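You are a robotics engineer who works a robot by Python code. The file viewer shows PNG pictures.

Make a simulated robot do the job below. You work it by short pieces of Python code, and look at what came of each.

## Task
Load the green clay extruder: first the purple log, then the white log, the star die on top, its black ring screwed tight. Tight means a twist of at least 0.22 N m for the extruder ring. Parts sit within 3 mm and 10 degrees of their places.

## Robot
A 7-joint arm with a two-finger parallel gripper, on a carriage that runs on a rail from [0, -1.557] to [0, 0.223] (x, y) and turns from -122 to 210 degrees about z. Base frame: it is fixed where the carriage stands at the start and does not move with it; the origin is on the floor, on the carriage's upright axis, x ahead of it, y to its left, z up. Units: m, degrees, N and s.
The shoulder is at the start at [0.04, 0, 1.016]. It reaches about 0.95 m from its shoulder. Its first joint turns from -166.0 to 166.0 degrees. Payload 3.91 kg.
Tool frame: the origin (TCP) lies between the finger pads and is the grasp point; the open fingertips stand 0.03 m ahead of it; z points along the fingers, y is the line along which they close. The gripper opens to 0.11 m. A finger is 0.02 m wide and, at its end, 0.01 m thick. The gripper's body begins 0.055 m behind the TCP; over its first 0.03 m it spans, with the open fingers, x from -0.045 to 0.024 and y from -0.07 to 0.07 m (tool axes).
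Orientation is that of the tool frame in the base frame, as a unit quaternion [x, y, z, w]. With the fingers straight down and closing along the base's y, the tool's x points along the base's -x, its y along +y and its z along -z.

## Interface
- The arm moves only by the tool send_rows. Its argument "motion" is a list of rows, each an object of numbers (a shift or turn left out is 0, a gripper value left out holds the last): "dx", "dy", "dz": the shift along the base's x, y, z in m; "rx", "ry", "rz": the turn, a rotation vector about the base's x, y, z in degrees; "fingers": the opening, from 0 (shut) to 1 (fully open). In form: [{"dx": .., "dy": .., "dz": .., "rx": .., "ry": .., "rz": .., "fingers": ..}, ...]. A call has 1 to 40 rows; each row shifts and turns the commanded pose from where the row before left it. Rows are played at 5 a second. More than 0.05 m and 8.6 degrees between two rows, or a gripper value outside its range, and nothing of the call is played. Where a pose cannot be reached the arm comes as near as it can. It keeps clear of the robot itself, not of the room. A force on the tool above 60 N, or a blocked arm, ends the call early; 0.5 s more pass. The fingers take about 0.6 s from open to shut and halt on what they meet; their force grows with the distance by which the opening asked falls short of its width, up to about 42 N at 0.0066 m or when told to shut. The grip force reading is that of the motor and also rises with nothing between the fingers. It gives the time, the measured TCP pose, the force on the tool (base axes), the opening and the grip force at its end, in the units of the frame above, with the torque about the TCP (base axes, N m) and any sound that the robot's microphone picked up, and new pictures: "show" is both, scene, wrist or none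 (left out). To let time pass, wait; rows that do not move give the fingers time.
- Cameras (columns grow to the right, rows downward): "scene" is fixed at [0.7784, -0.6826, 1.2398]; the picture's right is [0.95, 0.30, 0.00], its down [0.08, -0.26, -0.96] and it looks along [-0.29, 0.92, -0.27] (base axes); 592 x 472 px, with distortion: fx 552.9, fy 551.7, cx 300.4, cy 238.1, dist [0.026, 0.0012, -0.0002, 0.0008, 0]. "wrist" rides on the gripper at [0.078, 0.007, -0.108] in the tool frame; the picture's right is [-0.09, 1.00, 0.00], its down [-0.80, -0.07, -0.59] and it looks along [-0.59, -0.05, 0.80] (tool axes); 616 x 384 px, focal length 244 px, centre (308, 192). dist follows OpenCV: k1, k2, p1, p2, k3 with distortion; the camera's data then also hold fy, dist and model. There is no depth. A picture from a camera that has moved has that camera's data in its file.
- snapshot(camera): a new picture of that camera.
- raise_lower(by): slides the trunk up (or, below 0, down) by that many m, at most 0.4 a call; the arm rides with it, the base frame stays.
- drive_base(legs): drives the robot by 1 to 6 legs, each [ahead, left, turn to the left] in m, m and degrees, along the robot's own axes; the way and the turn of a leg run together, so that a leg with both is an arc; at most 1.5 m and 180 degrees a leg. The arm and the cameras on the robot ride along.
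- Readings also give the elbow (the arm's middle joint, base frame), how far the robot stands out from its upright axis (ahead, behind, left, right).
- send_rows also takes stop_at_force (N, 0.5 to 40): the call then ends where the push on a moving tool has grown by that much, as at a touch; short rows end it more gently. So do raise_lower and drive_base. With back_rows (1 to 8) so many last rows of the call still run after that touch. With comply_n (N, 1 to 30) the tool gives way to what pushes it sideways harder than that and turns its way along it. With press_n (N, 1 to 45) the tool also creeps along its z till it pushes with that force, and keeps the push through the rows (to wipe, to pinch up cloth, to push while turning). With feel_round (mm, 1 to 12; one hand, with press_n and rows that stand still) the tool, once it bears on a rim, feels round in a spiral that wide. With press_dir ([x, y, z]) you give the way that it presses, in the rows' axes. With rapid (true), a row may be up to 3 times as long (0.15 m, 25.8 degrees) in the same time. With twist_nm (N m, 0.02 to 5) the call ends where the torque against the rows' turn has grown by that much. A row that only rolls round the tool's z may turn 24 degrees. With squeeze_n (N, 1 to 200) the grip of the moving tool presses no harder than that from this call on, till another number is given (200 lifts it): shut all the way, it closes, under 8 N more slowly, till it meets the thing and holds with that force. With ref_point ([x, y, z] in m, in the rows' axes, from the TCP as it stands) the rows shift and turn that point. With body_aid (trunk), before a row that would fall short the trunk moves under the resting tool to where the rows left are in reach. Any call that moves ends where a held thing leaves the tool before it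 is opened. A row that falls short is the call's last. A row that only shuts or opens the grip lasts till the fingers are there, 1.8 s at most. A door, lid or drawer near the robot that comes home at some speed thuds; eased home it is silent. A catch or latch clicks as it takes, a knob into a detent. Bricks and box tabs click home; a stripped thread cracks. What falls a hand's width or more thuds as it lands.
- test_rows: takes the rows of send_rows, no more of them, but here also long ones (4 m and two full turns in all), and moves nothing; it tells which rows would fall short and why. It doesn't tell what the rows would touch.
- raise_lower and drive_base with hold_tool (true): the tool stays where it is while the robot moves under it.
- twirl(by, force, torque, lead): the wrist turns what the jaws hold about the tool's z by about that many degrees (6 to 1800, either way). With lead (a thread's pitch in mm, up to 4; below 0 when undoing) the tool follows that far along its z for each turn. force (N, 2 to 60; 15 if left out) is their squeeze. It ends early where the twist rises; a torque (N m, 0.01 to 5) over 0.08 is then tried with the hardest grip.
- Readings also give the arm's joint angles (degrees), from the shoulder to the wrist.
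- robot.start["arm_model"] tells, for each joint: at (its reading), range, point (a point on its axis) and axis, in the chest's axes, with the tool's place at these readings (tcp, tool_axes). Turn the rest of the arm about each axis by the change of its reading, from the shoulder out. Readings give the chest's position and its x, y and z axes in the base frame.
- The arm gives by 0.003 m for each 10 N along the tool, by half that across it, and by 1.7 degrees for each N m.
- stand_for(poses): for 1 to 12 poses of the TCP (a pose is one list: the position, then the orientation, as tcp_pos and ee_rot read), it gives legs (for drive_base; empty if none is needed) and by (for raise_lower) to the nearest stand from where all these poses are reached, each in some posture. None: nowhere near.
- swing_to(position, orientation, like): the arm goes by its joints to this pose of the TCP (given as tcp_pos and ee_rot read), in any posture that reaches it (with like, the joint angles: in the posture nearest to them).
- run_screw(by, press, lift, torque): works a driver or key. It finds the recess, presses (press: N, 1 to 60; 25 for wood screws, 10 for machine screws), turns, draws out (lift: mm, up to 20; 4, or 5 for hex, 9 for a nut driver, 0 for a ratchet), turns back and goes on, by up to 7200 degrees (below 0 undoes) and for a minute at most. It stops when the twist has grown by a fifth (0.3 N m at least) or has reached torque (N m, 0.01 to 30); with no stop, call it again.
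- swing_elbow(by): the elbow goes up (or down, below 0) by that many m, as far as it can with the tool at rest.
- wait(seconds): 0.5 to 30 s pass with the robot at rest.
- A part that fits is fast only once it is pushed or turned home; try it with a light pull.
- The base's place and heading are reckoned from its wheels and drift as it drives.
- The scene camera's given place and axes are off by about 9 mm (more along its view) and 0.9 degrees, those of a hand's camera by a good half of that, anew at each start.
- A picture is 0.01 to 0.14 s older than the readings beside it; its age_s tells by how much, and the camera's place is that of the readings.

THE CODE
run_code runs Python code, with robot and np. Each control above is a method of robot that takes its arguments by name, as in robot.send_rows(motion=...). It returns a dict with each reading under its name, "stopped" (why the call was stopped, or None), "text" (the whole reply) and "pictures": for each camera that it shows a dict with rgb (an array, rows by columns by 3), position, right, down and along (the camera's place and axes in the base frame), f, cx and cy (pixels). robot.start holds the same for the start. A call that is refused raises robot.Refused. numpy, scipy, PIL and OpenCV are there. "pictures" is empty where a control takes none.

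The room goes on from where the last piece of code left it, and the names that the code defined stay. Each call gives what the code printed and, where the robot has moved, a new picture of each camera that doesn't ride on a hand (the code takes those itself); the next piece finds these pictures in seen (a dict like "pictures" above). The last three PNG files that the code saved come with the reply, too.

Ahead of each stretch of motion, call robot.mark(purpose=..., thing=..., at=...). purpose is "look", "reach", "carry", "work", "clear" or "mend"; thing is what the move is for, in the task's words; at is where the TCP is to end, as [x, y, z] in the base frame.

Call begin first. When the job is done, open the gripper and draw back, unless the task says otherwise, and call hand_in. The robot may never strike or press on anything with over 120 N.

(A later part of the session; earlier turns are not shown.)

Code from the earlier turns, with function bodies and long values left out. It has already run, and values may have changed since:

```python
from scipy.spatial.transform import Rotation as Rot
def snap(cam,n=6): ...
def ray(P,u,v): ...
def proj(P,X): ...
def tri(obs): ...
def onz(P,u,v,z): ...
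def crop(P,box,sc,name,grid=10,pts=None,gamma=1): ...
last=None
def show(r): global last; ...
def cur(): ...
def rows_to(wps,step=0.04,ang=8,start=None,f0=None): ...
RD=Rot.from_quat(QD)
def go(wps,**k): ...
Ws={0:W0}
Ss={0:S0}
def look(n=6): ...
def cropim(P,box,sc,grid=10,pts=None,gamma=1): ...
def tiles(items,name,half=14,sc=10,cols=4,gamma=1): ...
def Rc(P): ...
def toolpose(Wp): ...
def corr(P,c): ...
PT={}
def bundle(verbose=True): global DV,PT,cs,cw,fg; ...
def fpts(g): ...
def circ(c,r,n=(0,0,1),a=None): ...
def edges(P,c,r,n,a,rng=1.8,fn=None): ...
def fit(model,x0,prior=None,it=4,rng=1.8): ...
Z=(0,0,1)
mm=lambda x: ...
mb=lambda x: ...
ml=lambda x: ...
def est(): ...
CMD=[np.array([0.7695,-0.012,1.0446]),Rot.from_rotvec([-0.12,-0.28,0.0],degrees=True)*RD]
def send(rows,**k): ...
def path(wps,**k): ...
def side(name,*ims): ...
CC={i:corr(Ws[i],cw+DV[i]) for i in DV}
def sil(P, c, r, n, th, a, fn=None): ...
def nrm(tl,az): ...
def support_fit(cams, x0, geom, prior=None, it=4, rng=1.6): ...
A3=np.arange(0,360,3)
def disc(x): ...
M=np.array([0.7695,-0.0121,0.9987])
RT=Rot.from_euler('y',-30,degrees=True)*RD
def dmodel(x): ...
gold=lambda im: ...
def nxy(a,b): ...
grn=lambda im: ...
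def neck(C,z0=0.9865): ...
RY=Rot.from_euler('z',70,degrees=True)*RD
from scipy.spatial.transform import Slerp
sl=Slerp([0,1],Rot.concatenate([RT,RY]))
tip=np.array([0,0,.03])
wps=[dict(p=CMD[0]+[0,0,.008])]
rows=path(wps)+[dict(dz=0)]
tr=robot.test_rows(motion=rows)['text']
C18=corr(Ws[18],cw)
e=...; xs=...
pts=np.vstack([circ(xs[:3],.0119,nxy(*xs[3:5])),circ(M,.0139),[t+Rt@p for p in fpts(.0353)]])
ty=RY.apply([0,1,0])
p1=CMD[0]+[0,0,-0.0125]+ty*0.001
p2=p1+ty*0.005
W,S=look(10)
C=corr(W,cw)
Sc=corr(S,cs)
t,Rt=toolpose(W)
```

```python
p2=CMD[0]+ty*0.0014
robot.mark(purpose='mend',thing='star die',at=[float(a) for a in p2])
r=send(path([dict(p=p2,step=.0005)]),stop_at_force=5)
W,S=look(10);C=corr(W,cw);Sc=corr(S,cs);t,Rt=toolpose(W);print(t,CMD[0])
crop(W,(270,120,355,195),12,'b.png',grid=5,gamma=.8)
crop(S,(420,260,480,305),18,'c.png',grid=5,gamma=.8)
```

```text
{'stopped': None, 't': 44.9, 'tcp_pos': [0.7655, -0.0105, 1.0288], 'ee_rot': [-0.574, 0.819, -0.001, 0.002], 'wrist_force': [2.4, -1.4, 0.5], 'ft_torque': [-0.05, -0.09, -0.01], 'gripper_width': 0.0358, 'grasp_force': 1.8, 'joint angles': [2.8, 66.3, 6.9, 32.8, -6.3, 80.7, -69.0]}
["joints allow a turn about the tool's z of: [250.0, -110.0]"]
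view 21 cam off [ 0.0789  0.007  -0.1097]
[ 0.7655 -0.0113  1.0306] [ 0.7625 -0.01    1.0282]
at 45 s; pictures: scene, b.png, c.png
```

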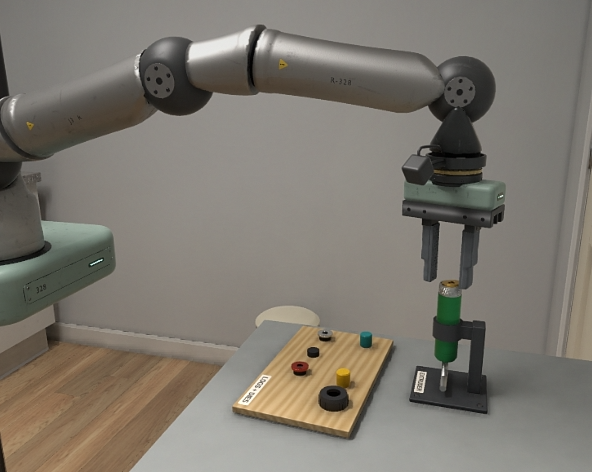

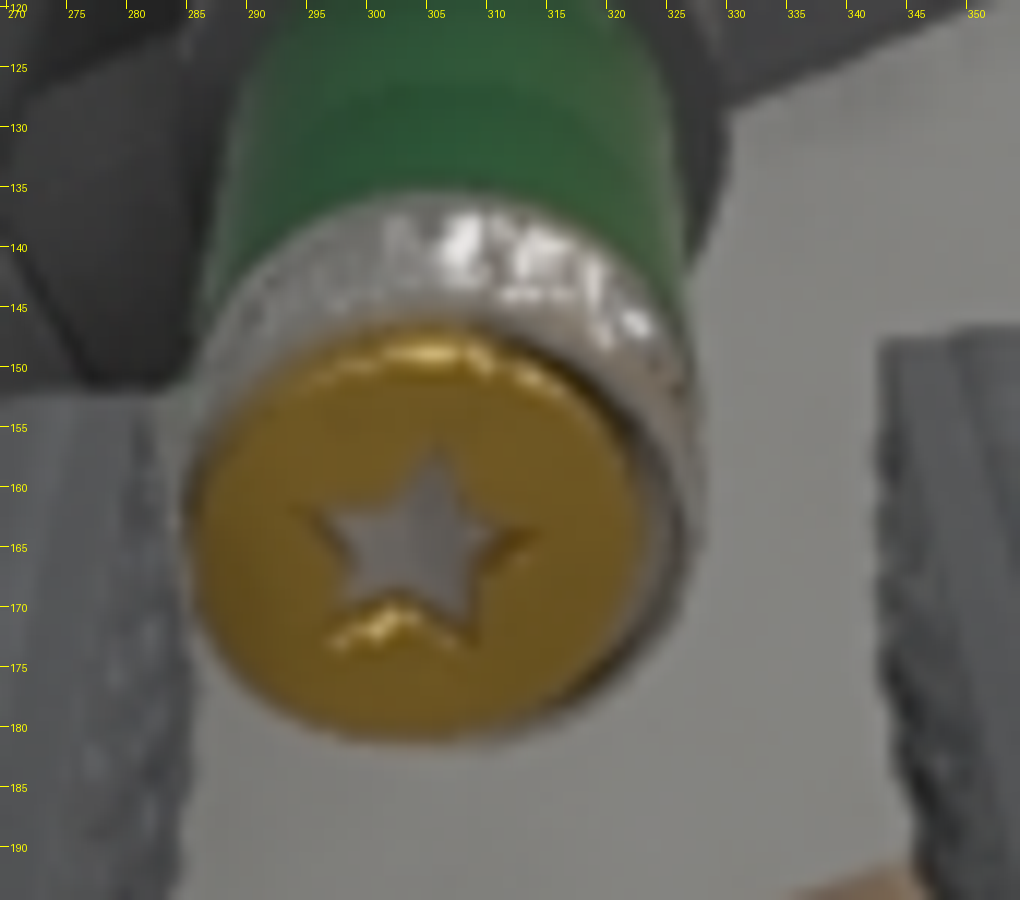

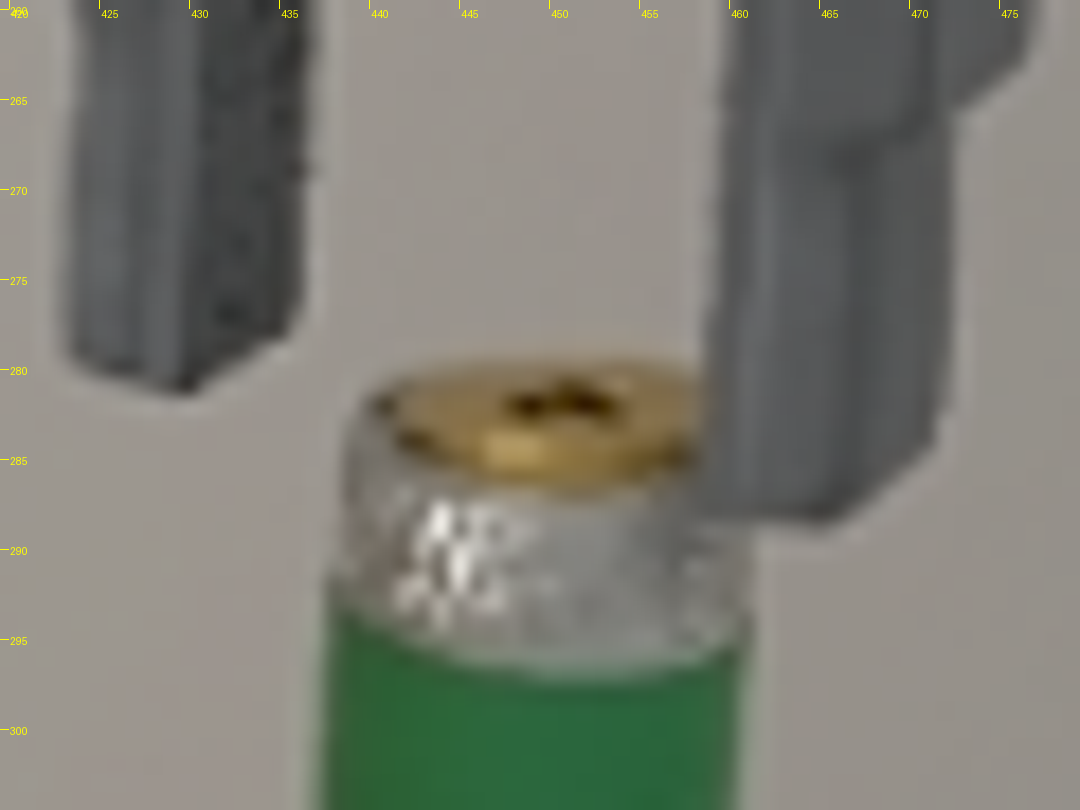

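```python
p0=CMD[0].copy();up=np.array([0,0,.0014])
robot.mark(purpose='mend',thing='star die',at=[float(a) for a in p0+up-ty*.0006])
r=send(path([dict(p=p0-ty*.003),dict(p=p0-ty*.0033+up),dict(p=p0+up-ty*.0006,step=.0006)]),stop_at_force=7)
W,S=look(10);C=corr(W,cw);Sc=corr(S,cs);t,Rt=toolpose(W);print(t,CMD[0])
crop(W,(270,120,355,195),12,'b.png',grid=5,gamma=.8)
crop(S,(420,260,480,305),18,'c.png',grid=5,gamma=.8)
```

```text
{'stopped': None, 't': 46.5, 'tcp_pos': [0.7644, -0.0105, 1.0315], 'ee_rot': [-0.574, 0.819, 0.001, 0.002], 'wrist_force': [-1.0, -0.5, 0.2], 'ft_torque': [0.02, 0.03, 0.01], 'gripper_width': 0.0352, 'grasp_force': 0.0, 'joint angles': [2.7, 66.4, 6.9, 32.6, -6.3, 81.2, -69.0]}
["joints allow a turn about the tool's z of: [250.0, -110.0]"]
view 22 cam off [ 0.0777  0.0067 -0.1078]
[ 0.7647 -0.0108  1.031 ] [ 0.7631 -0.0102  1.0296]
at 47 s; pictures: scene, b.png, c.png
```

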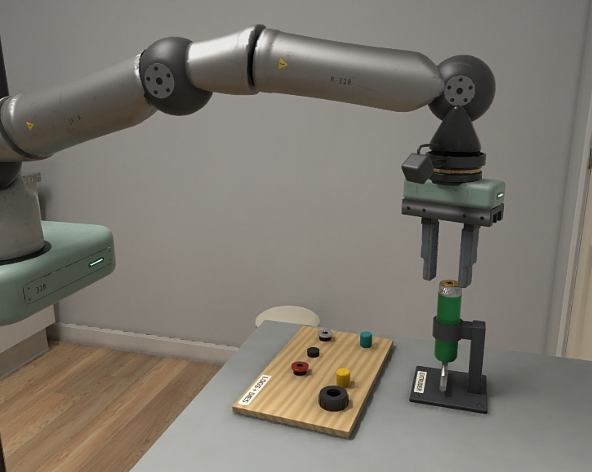

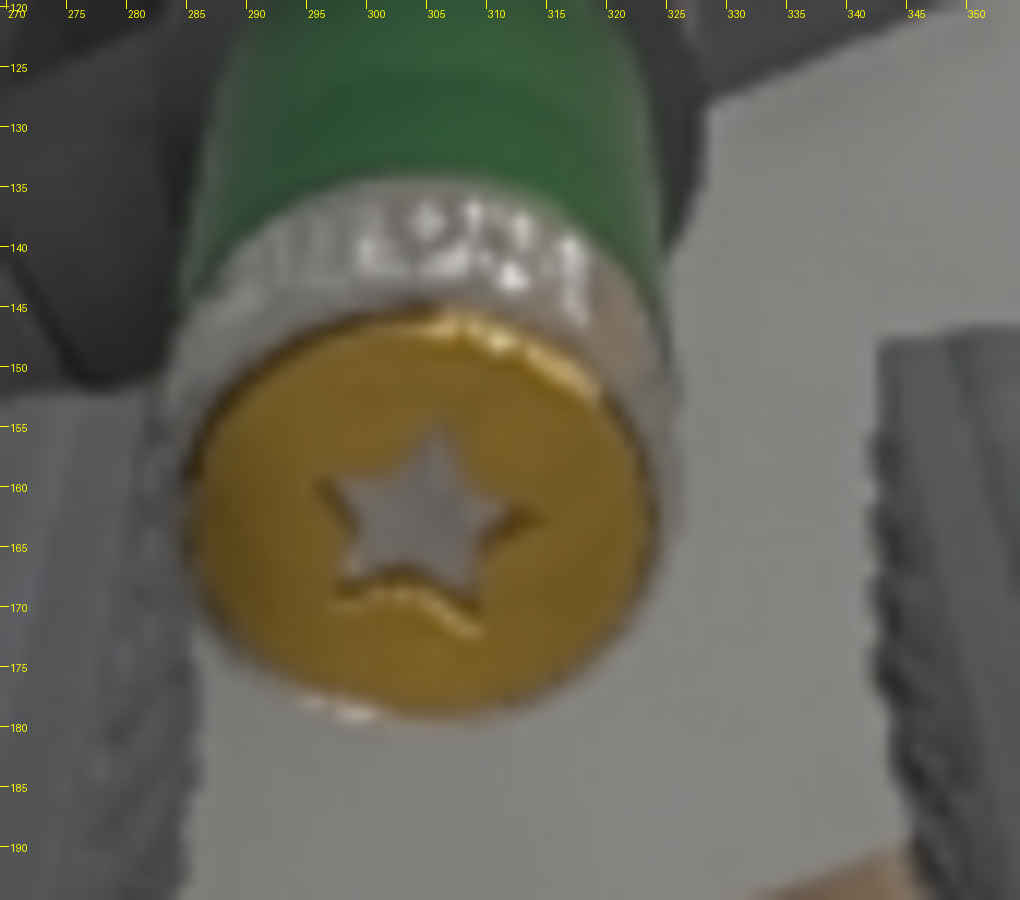

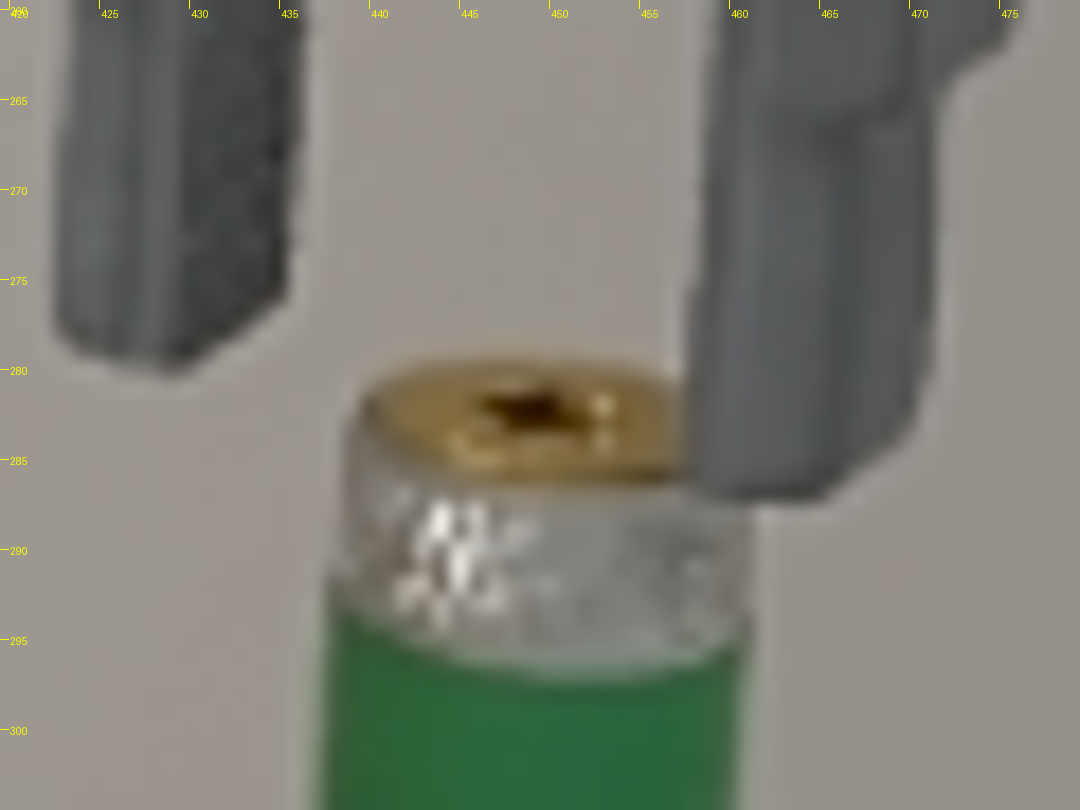

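```python
xs2,e,E=fit(lambda x:[(C,x[:3],.0119,nxy(x[3],x[4]),np.arange(0,360,6),gold),(Sc,x[:3],.0119,nxy(x[3],x[4]),np.arange(50,181,10),gold)],np.r_[M+[0,0,.0012],0,0]);print(xs2,np.degrees(np.arctan(np.hypot(*xs2[3:5]))),e)
side('a.png',cropim(S,(432,270,468,302),16,grid=5,pts=proj(Sc,circ(xs2[:3],.0119))),cropim(W,(278,135,332,185),11,grid=5,pts=proj(C,circ(xs2[:3],.0119))))
Sr=corr(S,cs)
def ringm(x): return np.vstack([circ([x[0],x[1],z],x[4],Z,A3) for z in (x[2],x[3])])
r0=onz(Sr,333,392.3,0.878)
xg,e=support_fit([(Sr,np.r_[-50:260:10]),(CC[2],np.r_[150:390:10]),(CC[8],np.r_[-100:50:10])],[r0[0],r0[1],.8595,.877,.018],ringm,rng=2.2);print(xg,e)
tiles([(P,*proj(P,[xg[0],xg[1],.87]),proj(P,ringm(xg)[::4])) for P in (Sr,CC[2],CC[8])],'b.png',half=26,sc=8,gamma=.6,cols=3)
```

```text
[ 0.7696 -0.0129  1.     -0.032  -0.0483] 3.3178069499542135 0.24495833329380573
[ 0.6413 -0.104   0.8598  0.8739  0.0175] 0.3393852576320448
at 47 s; pictures: a.png, b.png
```

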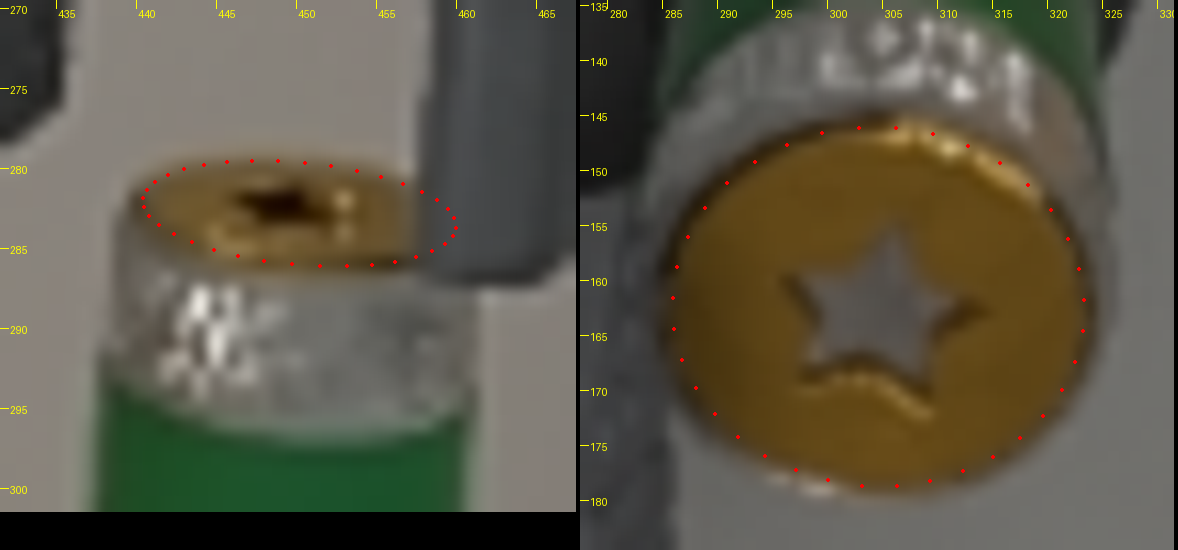

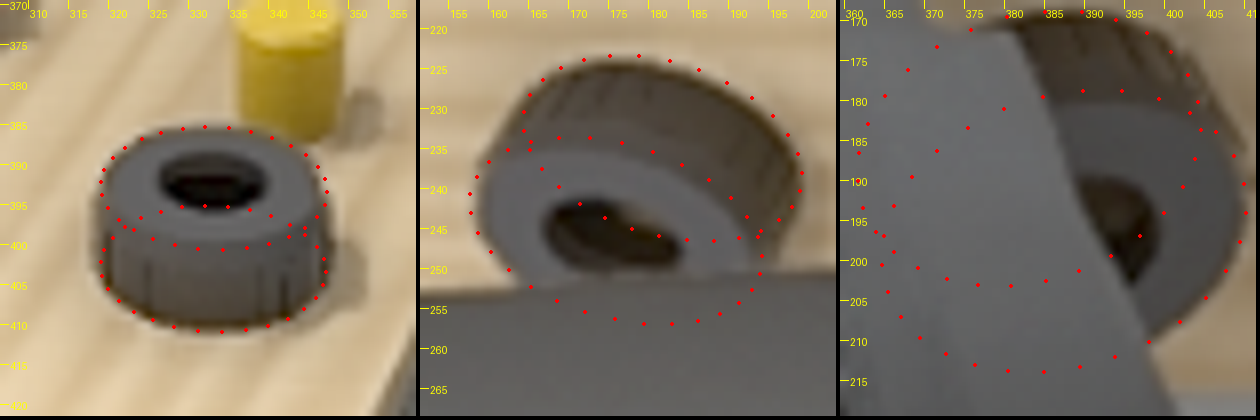

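```python
R9=Rot.from_euler('z',90,degrees=True)*RD
robot.mark(purpose='clear',thing='star die',at=[0.764,-0.0105,1.048])
send(path([dict(p=CMD[0]-ty*.0015+[0,0,.002]),dict(p=[0.764,-0.0105,1.048],step=.009)]))
W,S=look(10);C=corr(W,cw);Sc=corr(S,cs)
xs2,e,E=fit(lambda x:[(C,x[:3],.0119,nxy(x[3],x[4]),np.arange(0,360,6),gold),(Sc,x[:3]+[0,0,x[5]],.0119,nxy(x[3],x[4]),np.arange(0,181,10),gold)],np.r_[M+[0,0,.0012],0,0,0],prior=lambda x:[x[5]/.0007]);tl=np.degrees(np.arctan(np.hypot(*xs2[3:5])));print(xs2,tl,e)
side('a.png',cropim(S,(432,270,468,302),16,grid=5),cropim(W,(278,125,332,175),11,grid=5))
```

```text
{'stopped': None, 't': 47.6, 'tcp_pos': [0.7654, -0.0092, 1.05], 'ee_rot': [-0.574, 0.819, 0.001, 0.002], 'wrist_force': [0.0, -1.1, -1.1], 'ft_torque': [0.01, -0.01, 0.02], 'gripper_width': 0.0352, 'grasp_force': 0.1, 'joint angles': [2.6, 66.3, 7.0, 29.9, -6.2, 84.0, -69.1]}
["joints allow a turn about the tool's z of: [250.0, -110.0]"]
view 23 cam off [ 0.079   0.007  -0.1078]
[ 0.7694 -0.0128  1.0016 -0.0143 -0.0335 -0.0018] 2.0870102845391476 0.19504839166394974
at 48 s; pictures: scene, a.png
```

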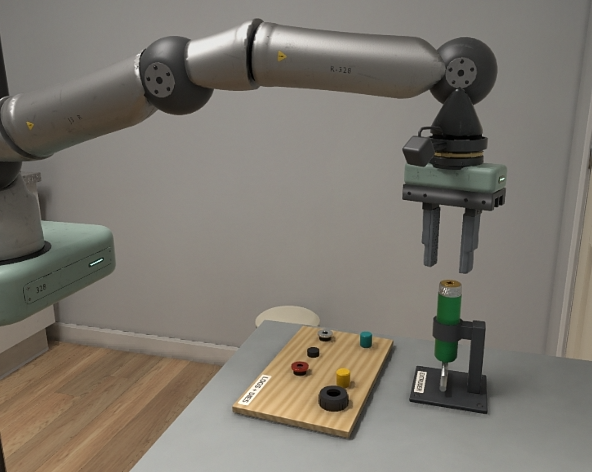

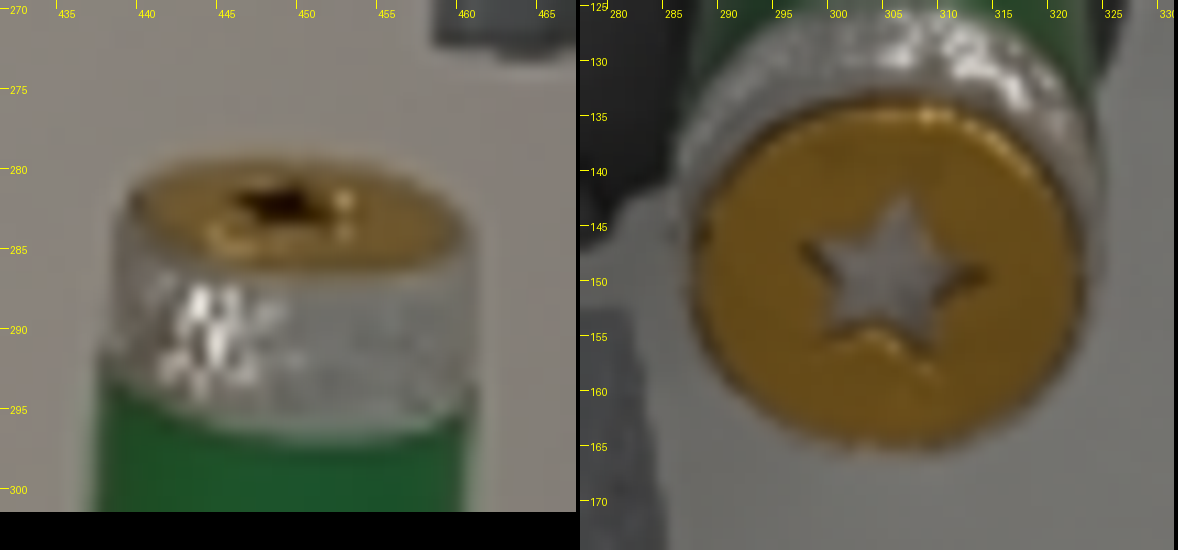

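```python
robot.mark(purpose='reach',thing='black ring',at=[0.6413,-0.104,0.892])
send(path([dict(p=[0.70,-0.068,1.04],R=R9,f=.5),dict(p=[0.648,-0.10,0.97]),dict(p=[0.6413,-0.104,0.92],step=.02)])+[dict(dz=0)])
W,S=look();C=corr(W,cw);Sc=corr(S,cs);t,Rt=toolpose(W);print(t)
xg2,e=support_fit([(C,np.r_[-150:-29:6,40:141:6])],xg,ringm,prior=lambda x:[(x[2]-.8598)/.0002,(x[3]-xg[3])/.0002]);print(xg2,e)
crop(W,(255,105,370,195),9,'b.png',grid=5,gamma=.6,pts=proj(C,ringm(xg2)[::4]))
crop(S,(290,345,380,425),10,'c.png',grid=5,gamma=.7,pts=proj(Sc,np.vstack([[t+Rt@p for p in fpts(.055)],ringm(xg)[::4]])))
```

```text
{'stopped': None, 't': 49.8, 'tcp_pos': [0.6432, -0.1039, 0.9229], 'ee_rot': [-0.705, 0.709, 0.0, 0.001], 'wrist_force': [-0.5, 0.1, 0.2], 'ft_torque': [-0.01, -0.02, 0.07], 'gripper_width': 0.0554, 'grasp_force': 0.1, 'joint angles': [16.0, 51.9, 9.7, 81.1, -10.1, 47.7, -92.8]}
["joints allow a turn about the tool's z of: [310.0, -110.0]"]
view 24 cam off [ 0.0781  0.0065 -0.1067]
[ 0.6439 -0.1043  0.9214]
[ 0.6417 -0.1047  0.8598  0.8739  0.0172] 0.4781413094566359
at 50 s; pictures: scene, b.png, c.png
```

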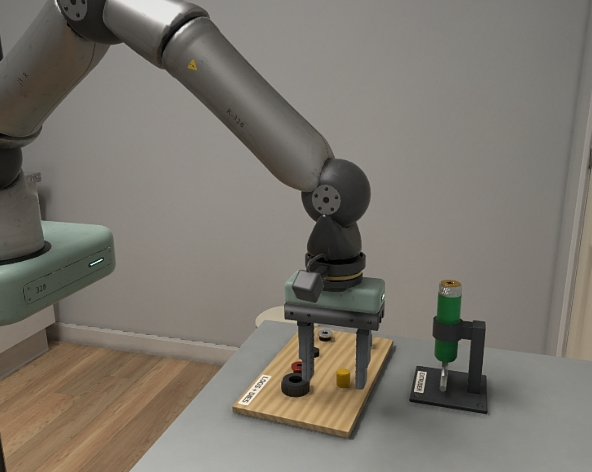

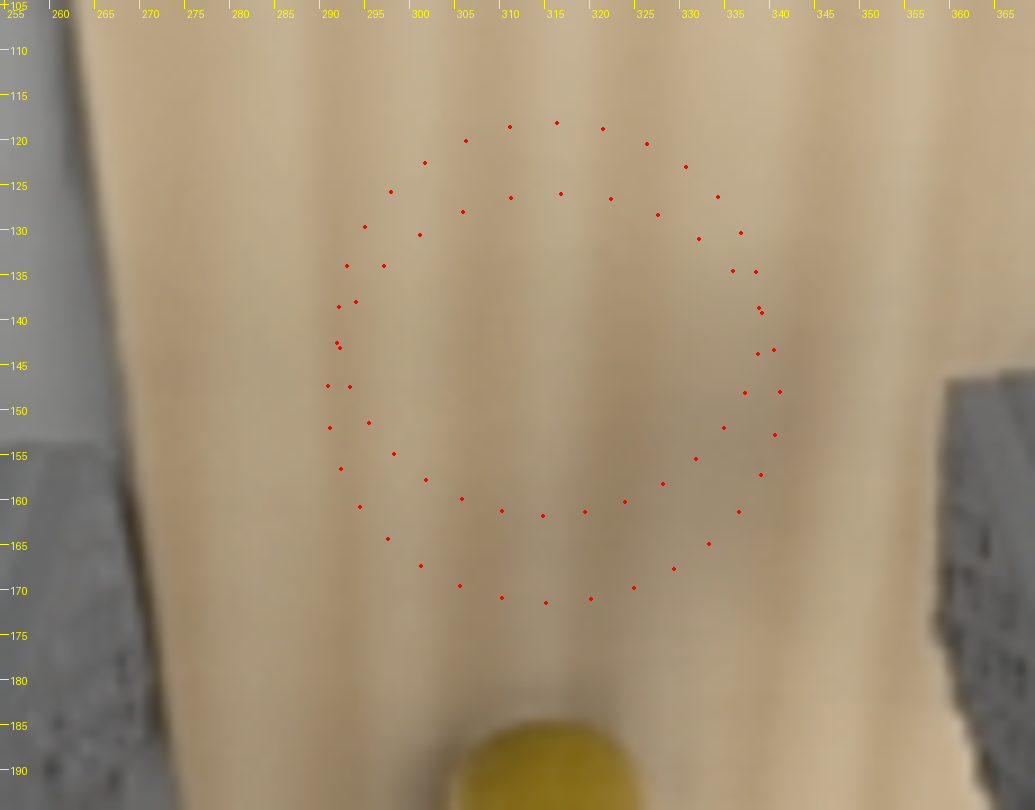

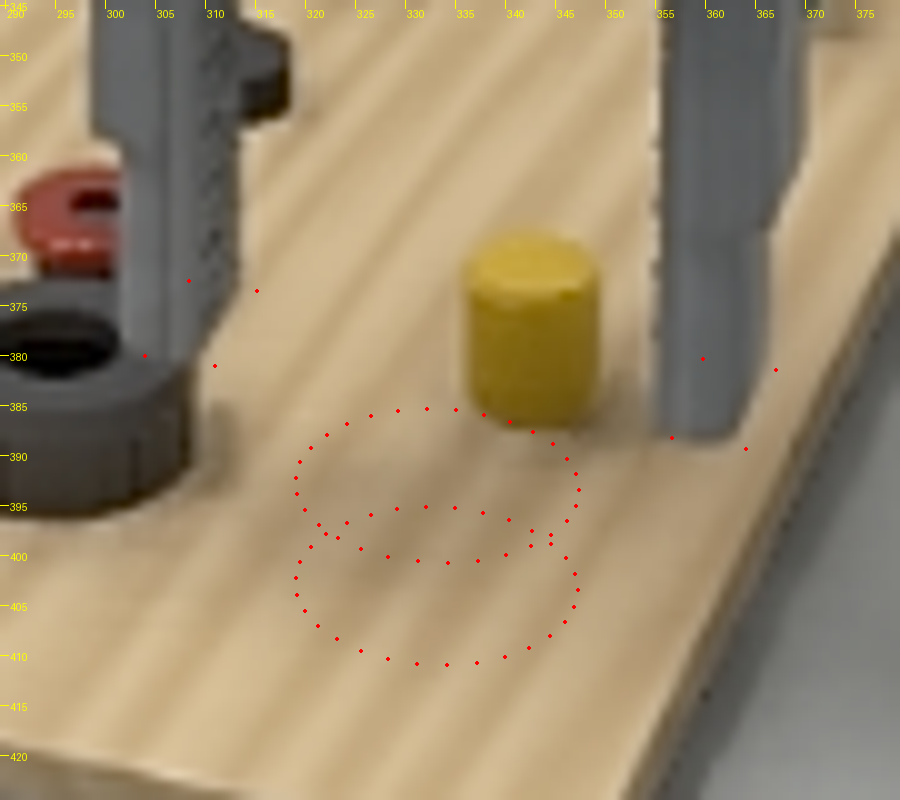

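```python
print(last['text'])
W,S=look();C=corr(W,cw);Sc=corr(S,cs);t,Rt=toolpose(W)
r0=onz(Sc,294.8,379,0.875);print(r0)
xg2,e=support_fit([(Sc,np.r_[0:261:10])],[r0[0],r0[1],.8598,.8739,.0175],ringm,prior=lambda x:[(x[2]-.8598)/.0002,(x[3]-xg[3])/.0002,(x[4]-.0175)/.0002],rng=2.2);print(xg2,e)
crop(W,(240,80,500,260),4.5,'b.png',grid=10,gamma=.7,pts=proj(C,np.vstack([ringm(xg2)[::4],list(PT.values())])))
side('c.png',*[cropim(corr(P,cs),(270,320,380,425),6,grid=10,gamma=.7,pts=proj(Sc,np.vstack([ringm(xg2)[::4],list(PT.values())]))) for P in (Ss[23],S)])
```

```text
t: 49.8
tcp_pos: [0.6432, -0.1039, 0.9229]
ee_rot: [-0.705, 0.709, 0.0, 0.001]
wrist_force: [-0.5, 0.1, 0.2]
ft_torque: [-0.01, -0.02, 0.07]
gripper_width: 0.0554
grasp_force: 0.1
joint angles: [16.0, 51.9, 9.7, 81.1, -10.1, 47.7, -92.8]
elbow: [0.3504, -0.0809, 1.3444]
joints allow a turn about the tool's z of: [310.0, -110.0]
trunk travel left (down, up): [-0.581, 0.009]
robot x, y, heading: [-0.0037, 0.0015, 0.1]
stands out: [0.699, 0.209, 0.433, 1.767]
chest position: [-0.0002, -0.0013, 1.1355]
chest axes: [[1.0, 0.0, 0.0001], [0.0, 1.0, 0.0], [-0.0001, 0.0, 1.0]]
view 25 cam off [ 0.0781  0.0065 -0.1067]
[ 0.5862 -0.0875  0.875 ]
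[ 0.5866 -0.087   0.8597  0.874   0.0177] 0.25301152357947915
at 50 s; pictures: b.png, c.png
```

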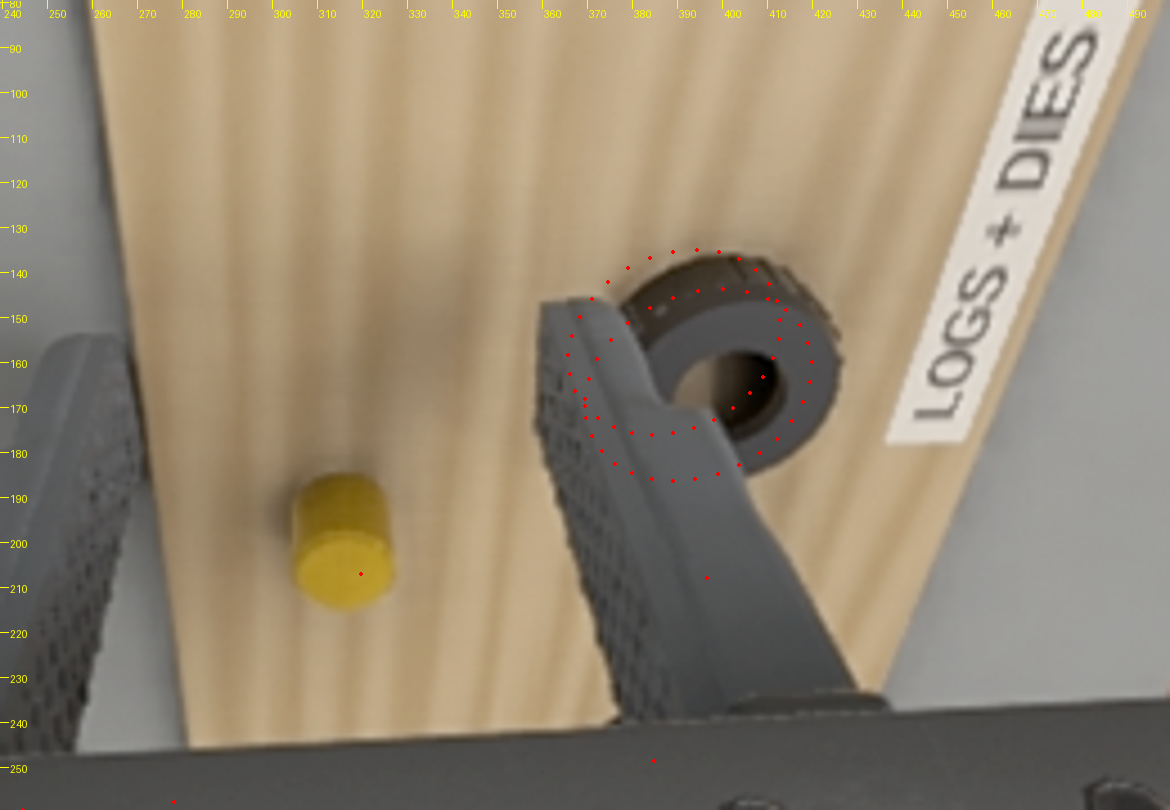

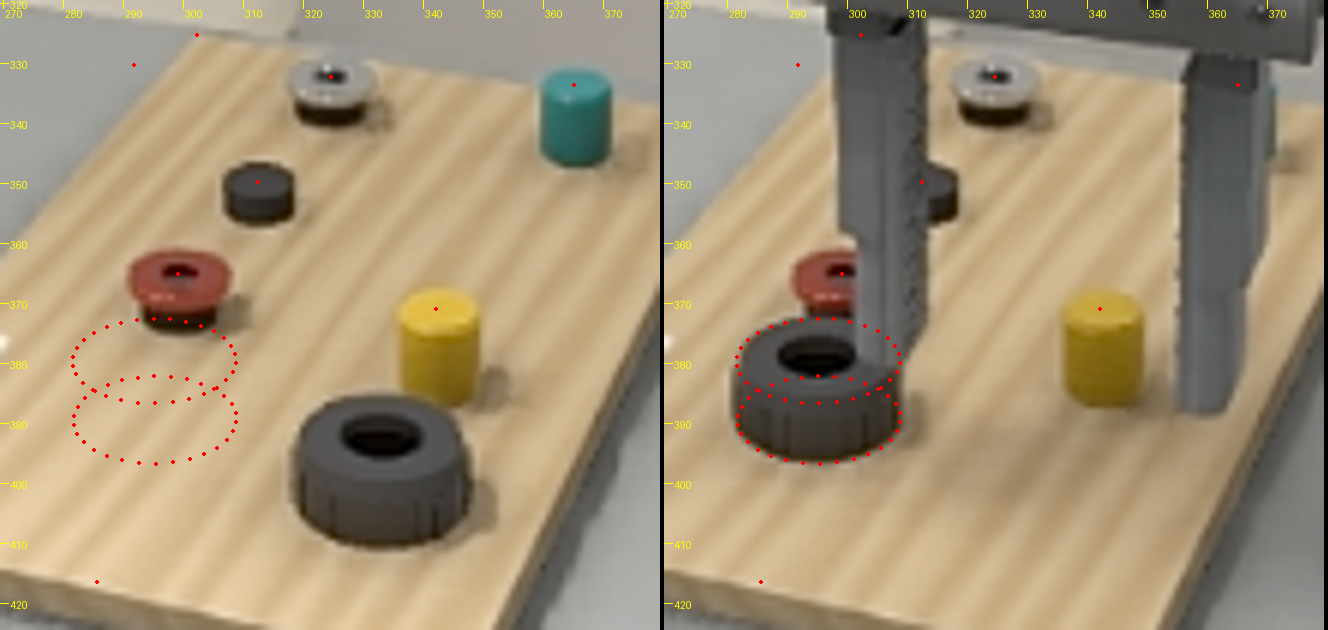

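```python
print([(c,robot.snapshot(camera=c)['pictures'][c]['age_s']) for c in ('scene','wrist')*3])
show(robot.wait(seconds=0.5))
W,S=look();C=corr(W,cw);Sc=corr(S,cs);t,Rt=toolpose(W);print(t)
pts=np.vstack([ringm(xg2)[::4],list(PT.values())])
side('b.png',*[cropim(P,(290,110,460,230),3.6,grid=10,gamma=.7,pts=proj(corr(P,cw),pts)) for P in (Ws[24],W)])
side('c.png',*[cropim(corr(P,cs),(250,320,360,425),6,grid=10,gamma=.7,pts=proj(Sc,pts)) for P in (Ss[24],S)])
```

```text
[('scene', 0.1), ('wrist', 0.046), ('scene', 0.1), ('wrist', 0.046), ('scene', 0.1), ('wrist', 0.046)]
{'stopped': None, 't': 50.4, 'tcp_pos': [0.6434, -0.1037, 0.9231], 'ee_rot': [-0.705, 0.709, 0.0, 0.001], 'wrist_force': [0.9, 1.0, 0.0], 'ft_torque': [-0.03, -0.02, 0.03], 'gripper_width': 0.0554, 'grasp_force': 0.0, 'joint angles': [15.9, 51.9, 9.7, 81.1, -10.1, 47.7, -92.7]}
['mean force: [0.06, -0.16, -0.4]']
view 26 cam off [ 0.0781  0.0067 -0.1068]
[ 0.644  -0.1041  0.9217]
at 50 s; pictures: scene, b.png, c.png
```

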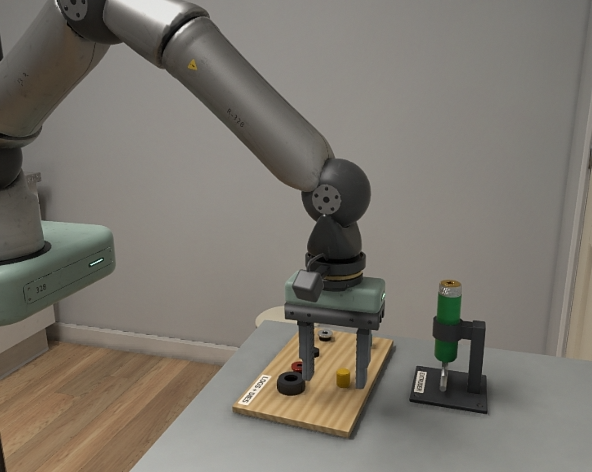

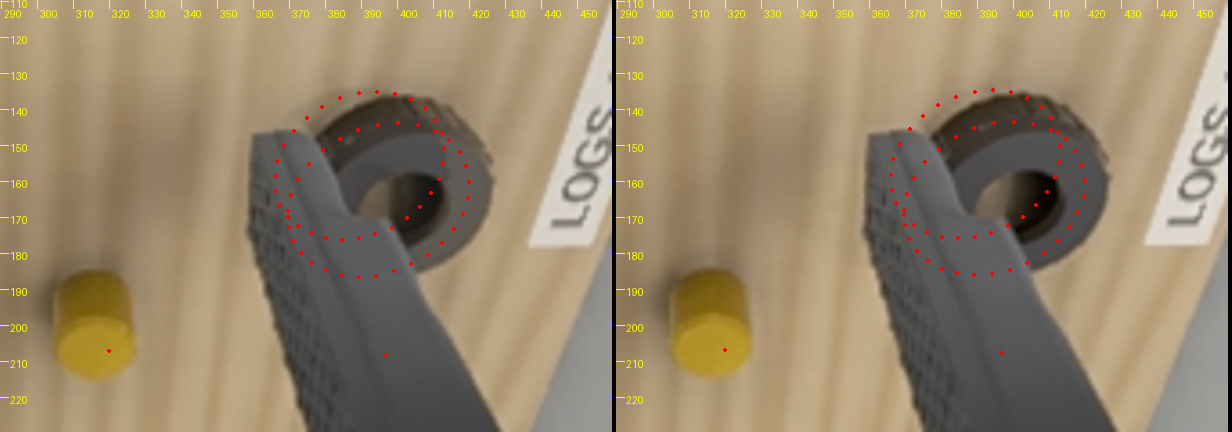

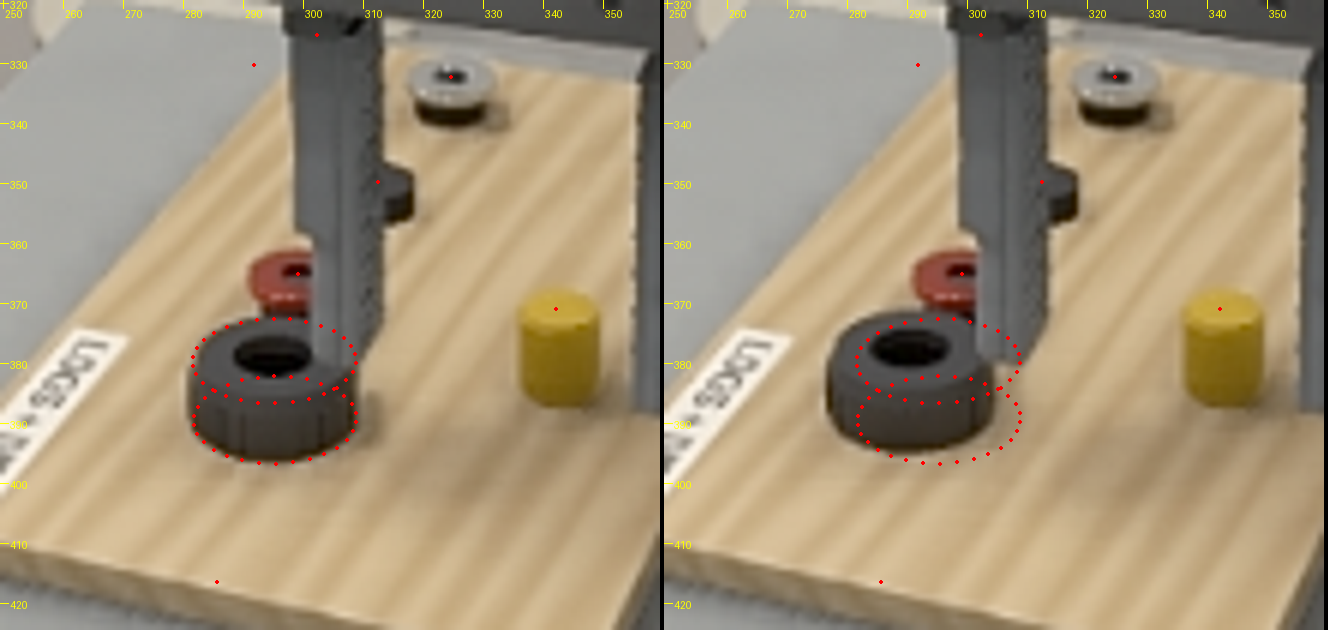

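```python
r0=onz(Sc,290.3,377.3,0.875)
xg2,e=support_fit([(Sc,np.r_[0:261:10])],[r0[0],r0[1],.8598,.8739,.0175],ringm,prior=lambda x:[(x[2]-.8598)/.0002,(x[3]-xg[3])/.0002,(x[4]-.0175)/.0002],rng=2.2);print(xg2,e)
robot.mark(purpose='reach',thing='black ring',at=[float(xg2[0]),float(xg2[1]),0.892])
send(path([dict(p=[xg2[0]+.002,xg2[1]-.001,0.92],step=.021),dict(p=[xg2[0]-.0003,xg2[1],0.911])])+[dict(dz=0)])
W,S=look();C=corr(W,cw);Sc=corr(S,cs);t,Rt=toolpose(W);print(t)
xg3,e=support_fit([(C,np.r_[0:360:6])],xg2,ringm,prior=lambda x:[(x[2]-.8598)/.0002,(x[3]-xg[3])/.0002],rng=3);print(xg3,e,'rel',xg3[:2]-t[:2])
crop(W,(255,105,370,195),9,'b.png',grid=5,gamma=.6,pts=proj(C,ringm(xg3)[::4]))
crop(S,(245,335,335,415),10,'c.png',grid=5,gamma=.7,pts=proj(Sc,np.vstack([[t+Rt@p for p in fpts(.055)],ringm(xg2)[::4]])))
```

```text
[ 0.5801 -0.0854  0.8597  0.874   0.0177] 0.21745982650112855
{'stopped': None, 't': 51.7, 'tcp_pos': [0.5821, -0.0844, 0.9123], 'ee_rot': [-0.705, 0.709, 0.0, 0.001], 'wrist_force': [-0.2, 0.1, 0.2], 'ft_torque': [-0.02, -0.01, -0.03], 'gripper_width': 0.0554, 'grasp_force': 0.1, 'joint angles': [15.9, 45.5, 9.5, 96.9, -10.7, 38.5, -90.4]}
["joints allow a turn about the tool's z of: [320.0, -120.0]"]
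view 27 cam off [ 0.0788  0.0085 -0.1091]
[ 0.5808 -0.0852  0.9134]
[ 0.5804 -0.0858  0.8598  0.8739  0.0178] 0.4252770989141768 rel [-0.0004 -0.0006]
at 52 s; pictures: scene, b.png, c.png
```

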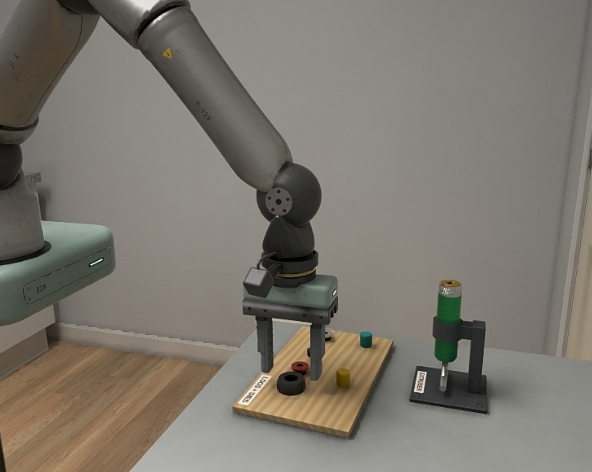

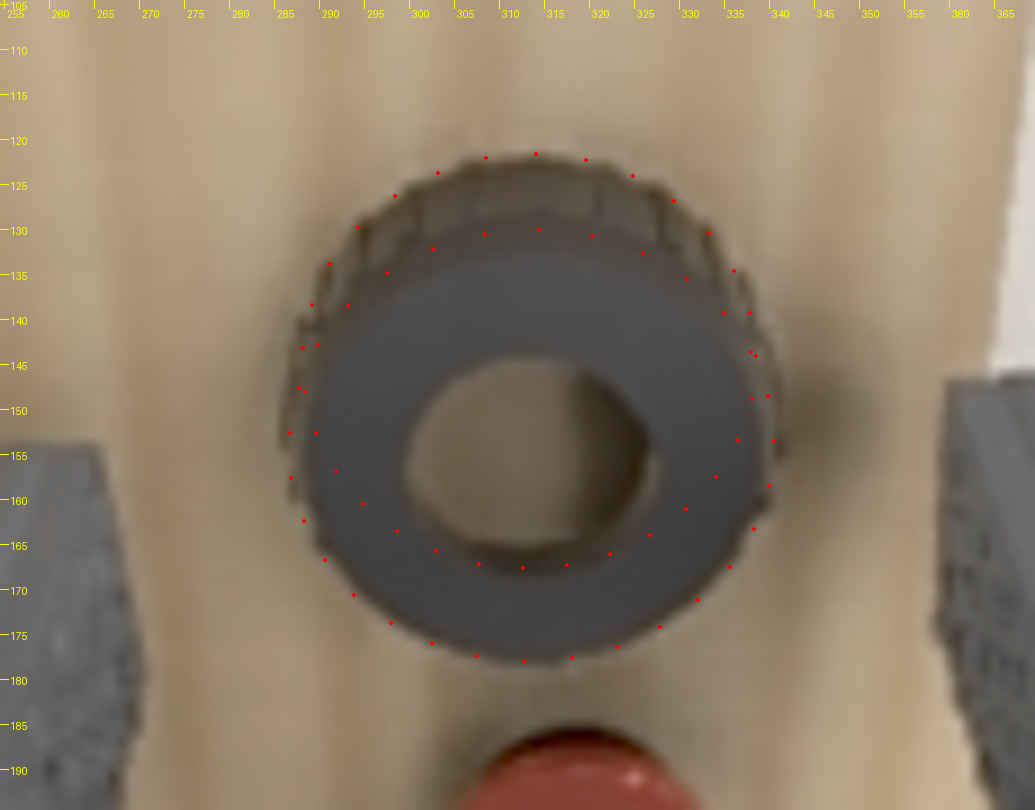

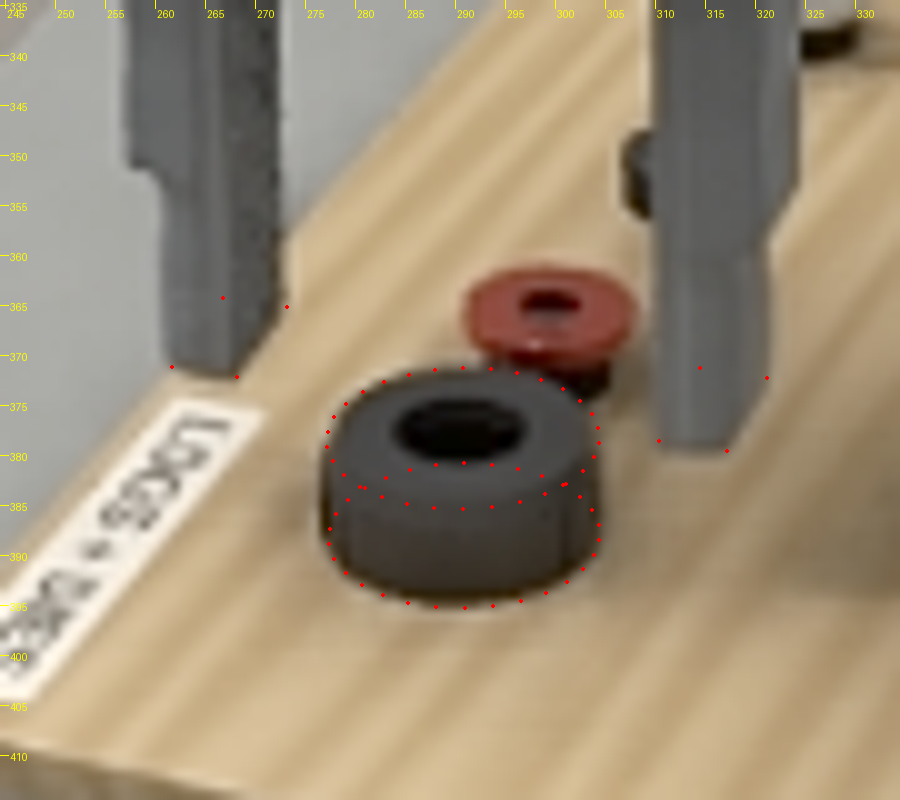

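```python
r=send(path([dict(p=[CMD[0][0]-.0004,CMD[0][1]-.0005,0.8903],step=.005)]),stop_at_force=5)
if r['stopped'] is None: send([dict(fingers=0)],squeeze_n=25)
W,S=look();C=corr(W,cw);Sc=corr(S,cs);t,Rt=toolpose(W);print(t)
crop(W,(255,115,370,205),9,'b.png',grid=5,gamma=.6,pts=proj(C,np.vstack([circ(t+Rt@[0,0,z],r_) for z,r_ in ((.0328,.0177),(.0186,.0177),(.017,.0088))])))
crop(S,(245,335,335,415),10,'c.png',grid=5,gamma=.7,pts=proj(Sc,np.vstack([[t+Rt@p for p in fpts(last['gripper_width'])],ringm(xg2)[::4]])))
```

```text
{'stopped': None, 't': 53.0, 'tcp_pos': [0.5816, -0.0856, 0.8916], 'ee_rot': [-0.705, 0.709, 0.0, 0.001], 'wrist_force': [0.1, -0.1, -0.3], 'ft_torque': [0.01, 0.0, 0.02], 'gripper_width': 0.0554, 'grasp_force': 0.0, 'joint angles': [15.7, 47.7, 9.1, 96.6, -11.2, 36.5, -90.2]}
["joints allow a turn about the tool's z of: [320.0, -120.0]"]
{'stopped': None, 't': 54.3, 'tcp_pos': [0.5817, -0.0855, 0.8917], 'ee_rot': [0.708, -0.706, 0.0, -0.001], 'wrist_force': [0.2, -0.3, 0.5], 'ft_torque': [0.0, 0.02, 0.01], 'gripper_width': 0.0349, 'grasp_force': 24.3, 'joint angles': [15.8, 47.7, 9.2, 96.6, -11.3, 36.5, -90.5]}
['mean force: [-0.23, 0.26, 0.07]', "joints allow a turn about the tool's z of: [320.0, -120.0]"]
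view 28 cam off [ 0.0785  0.0074 -0.1081]
[ 0.5815 -0.0861  0.8917]
at 54 s; pictures: scene, b.png, c.png
```

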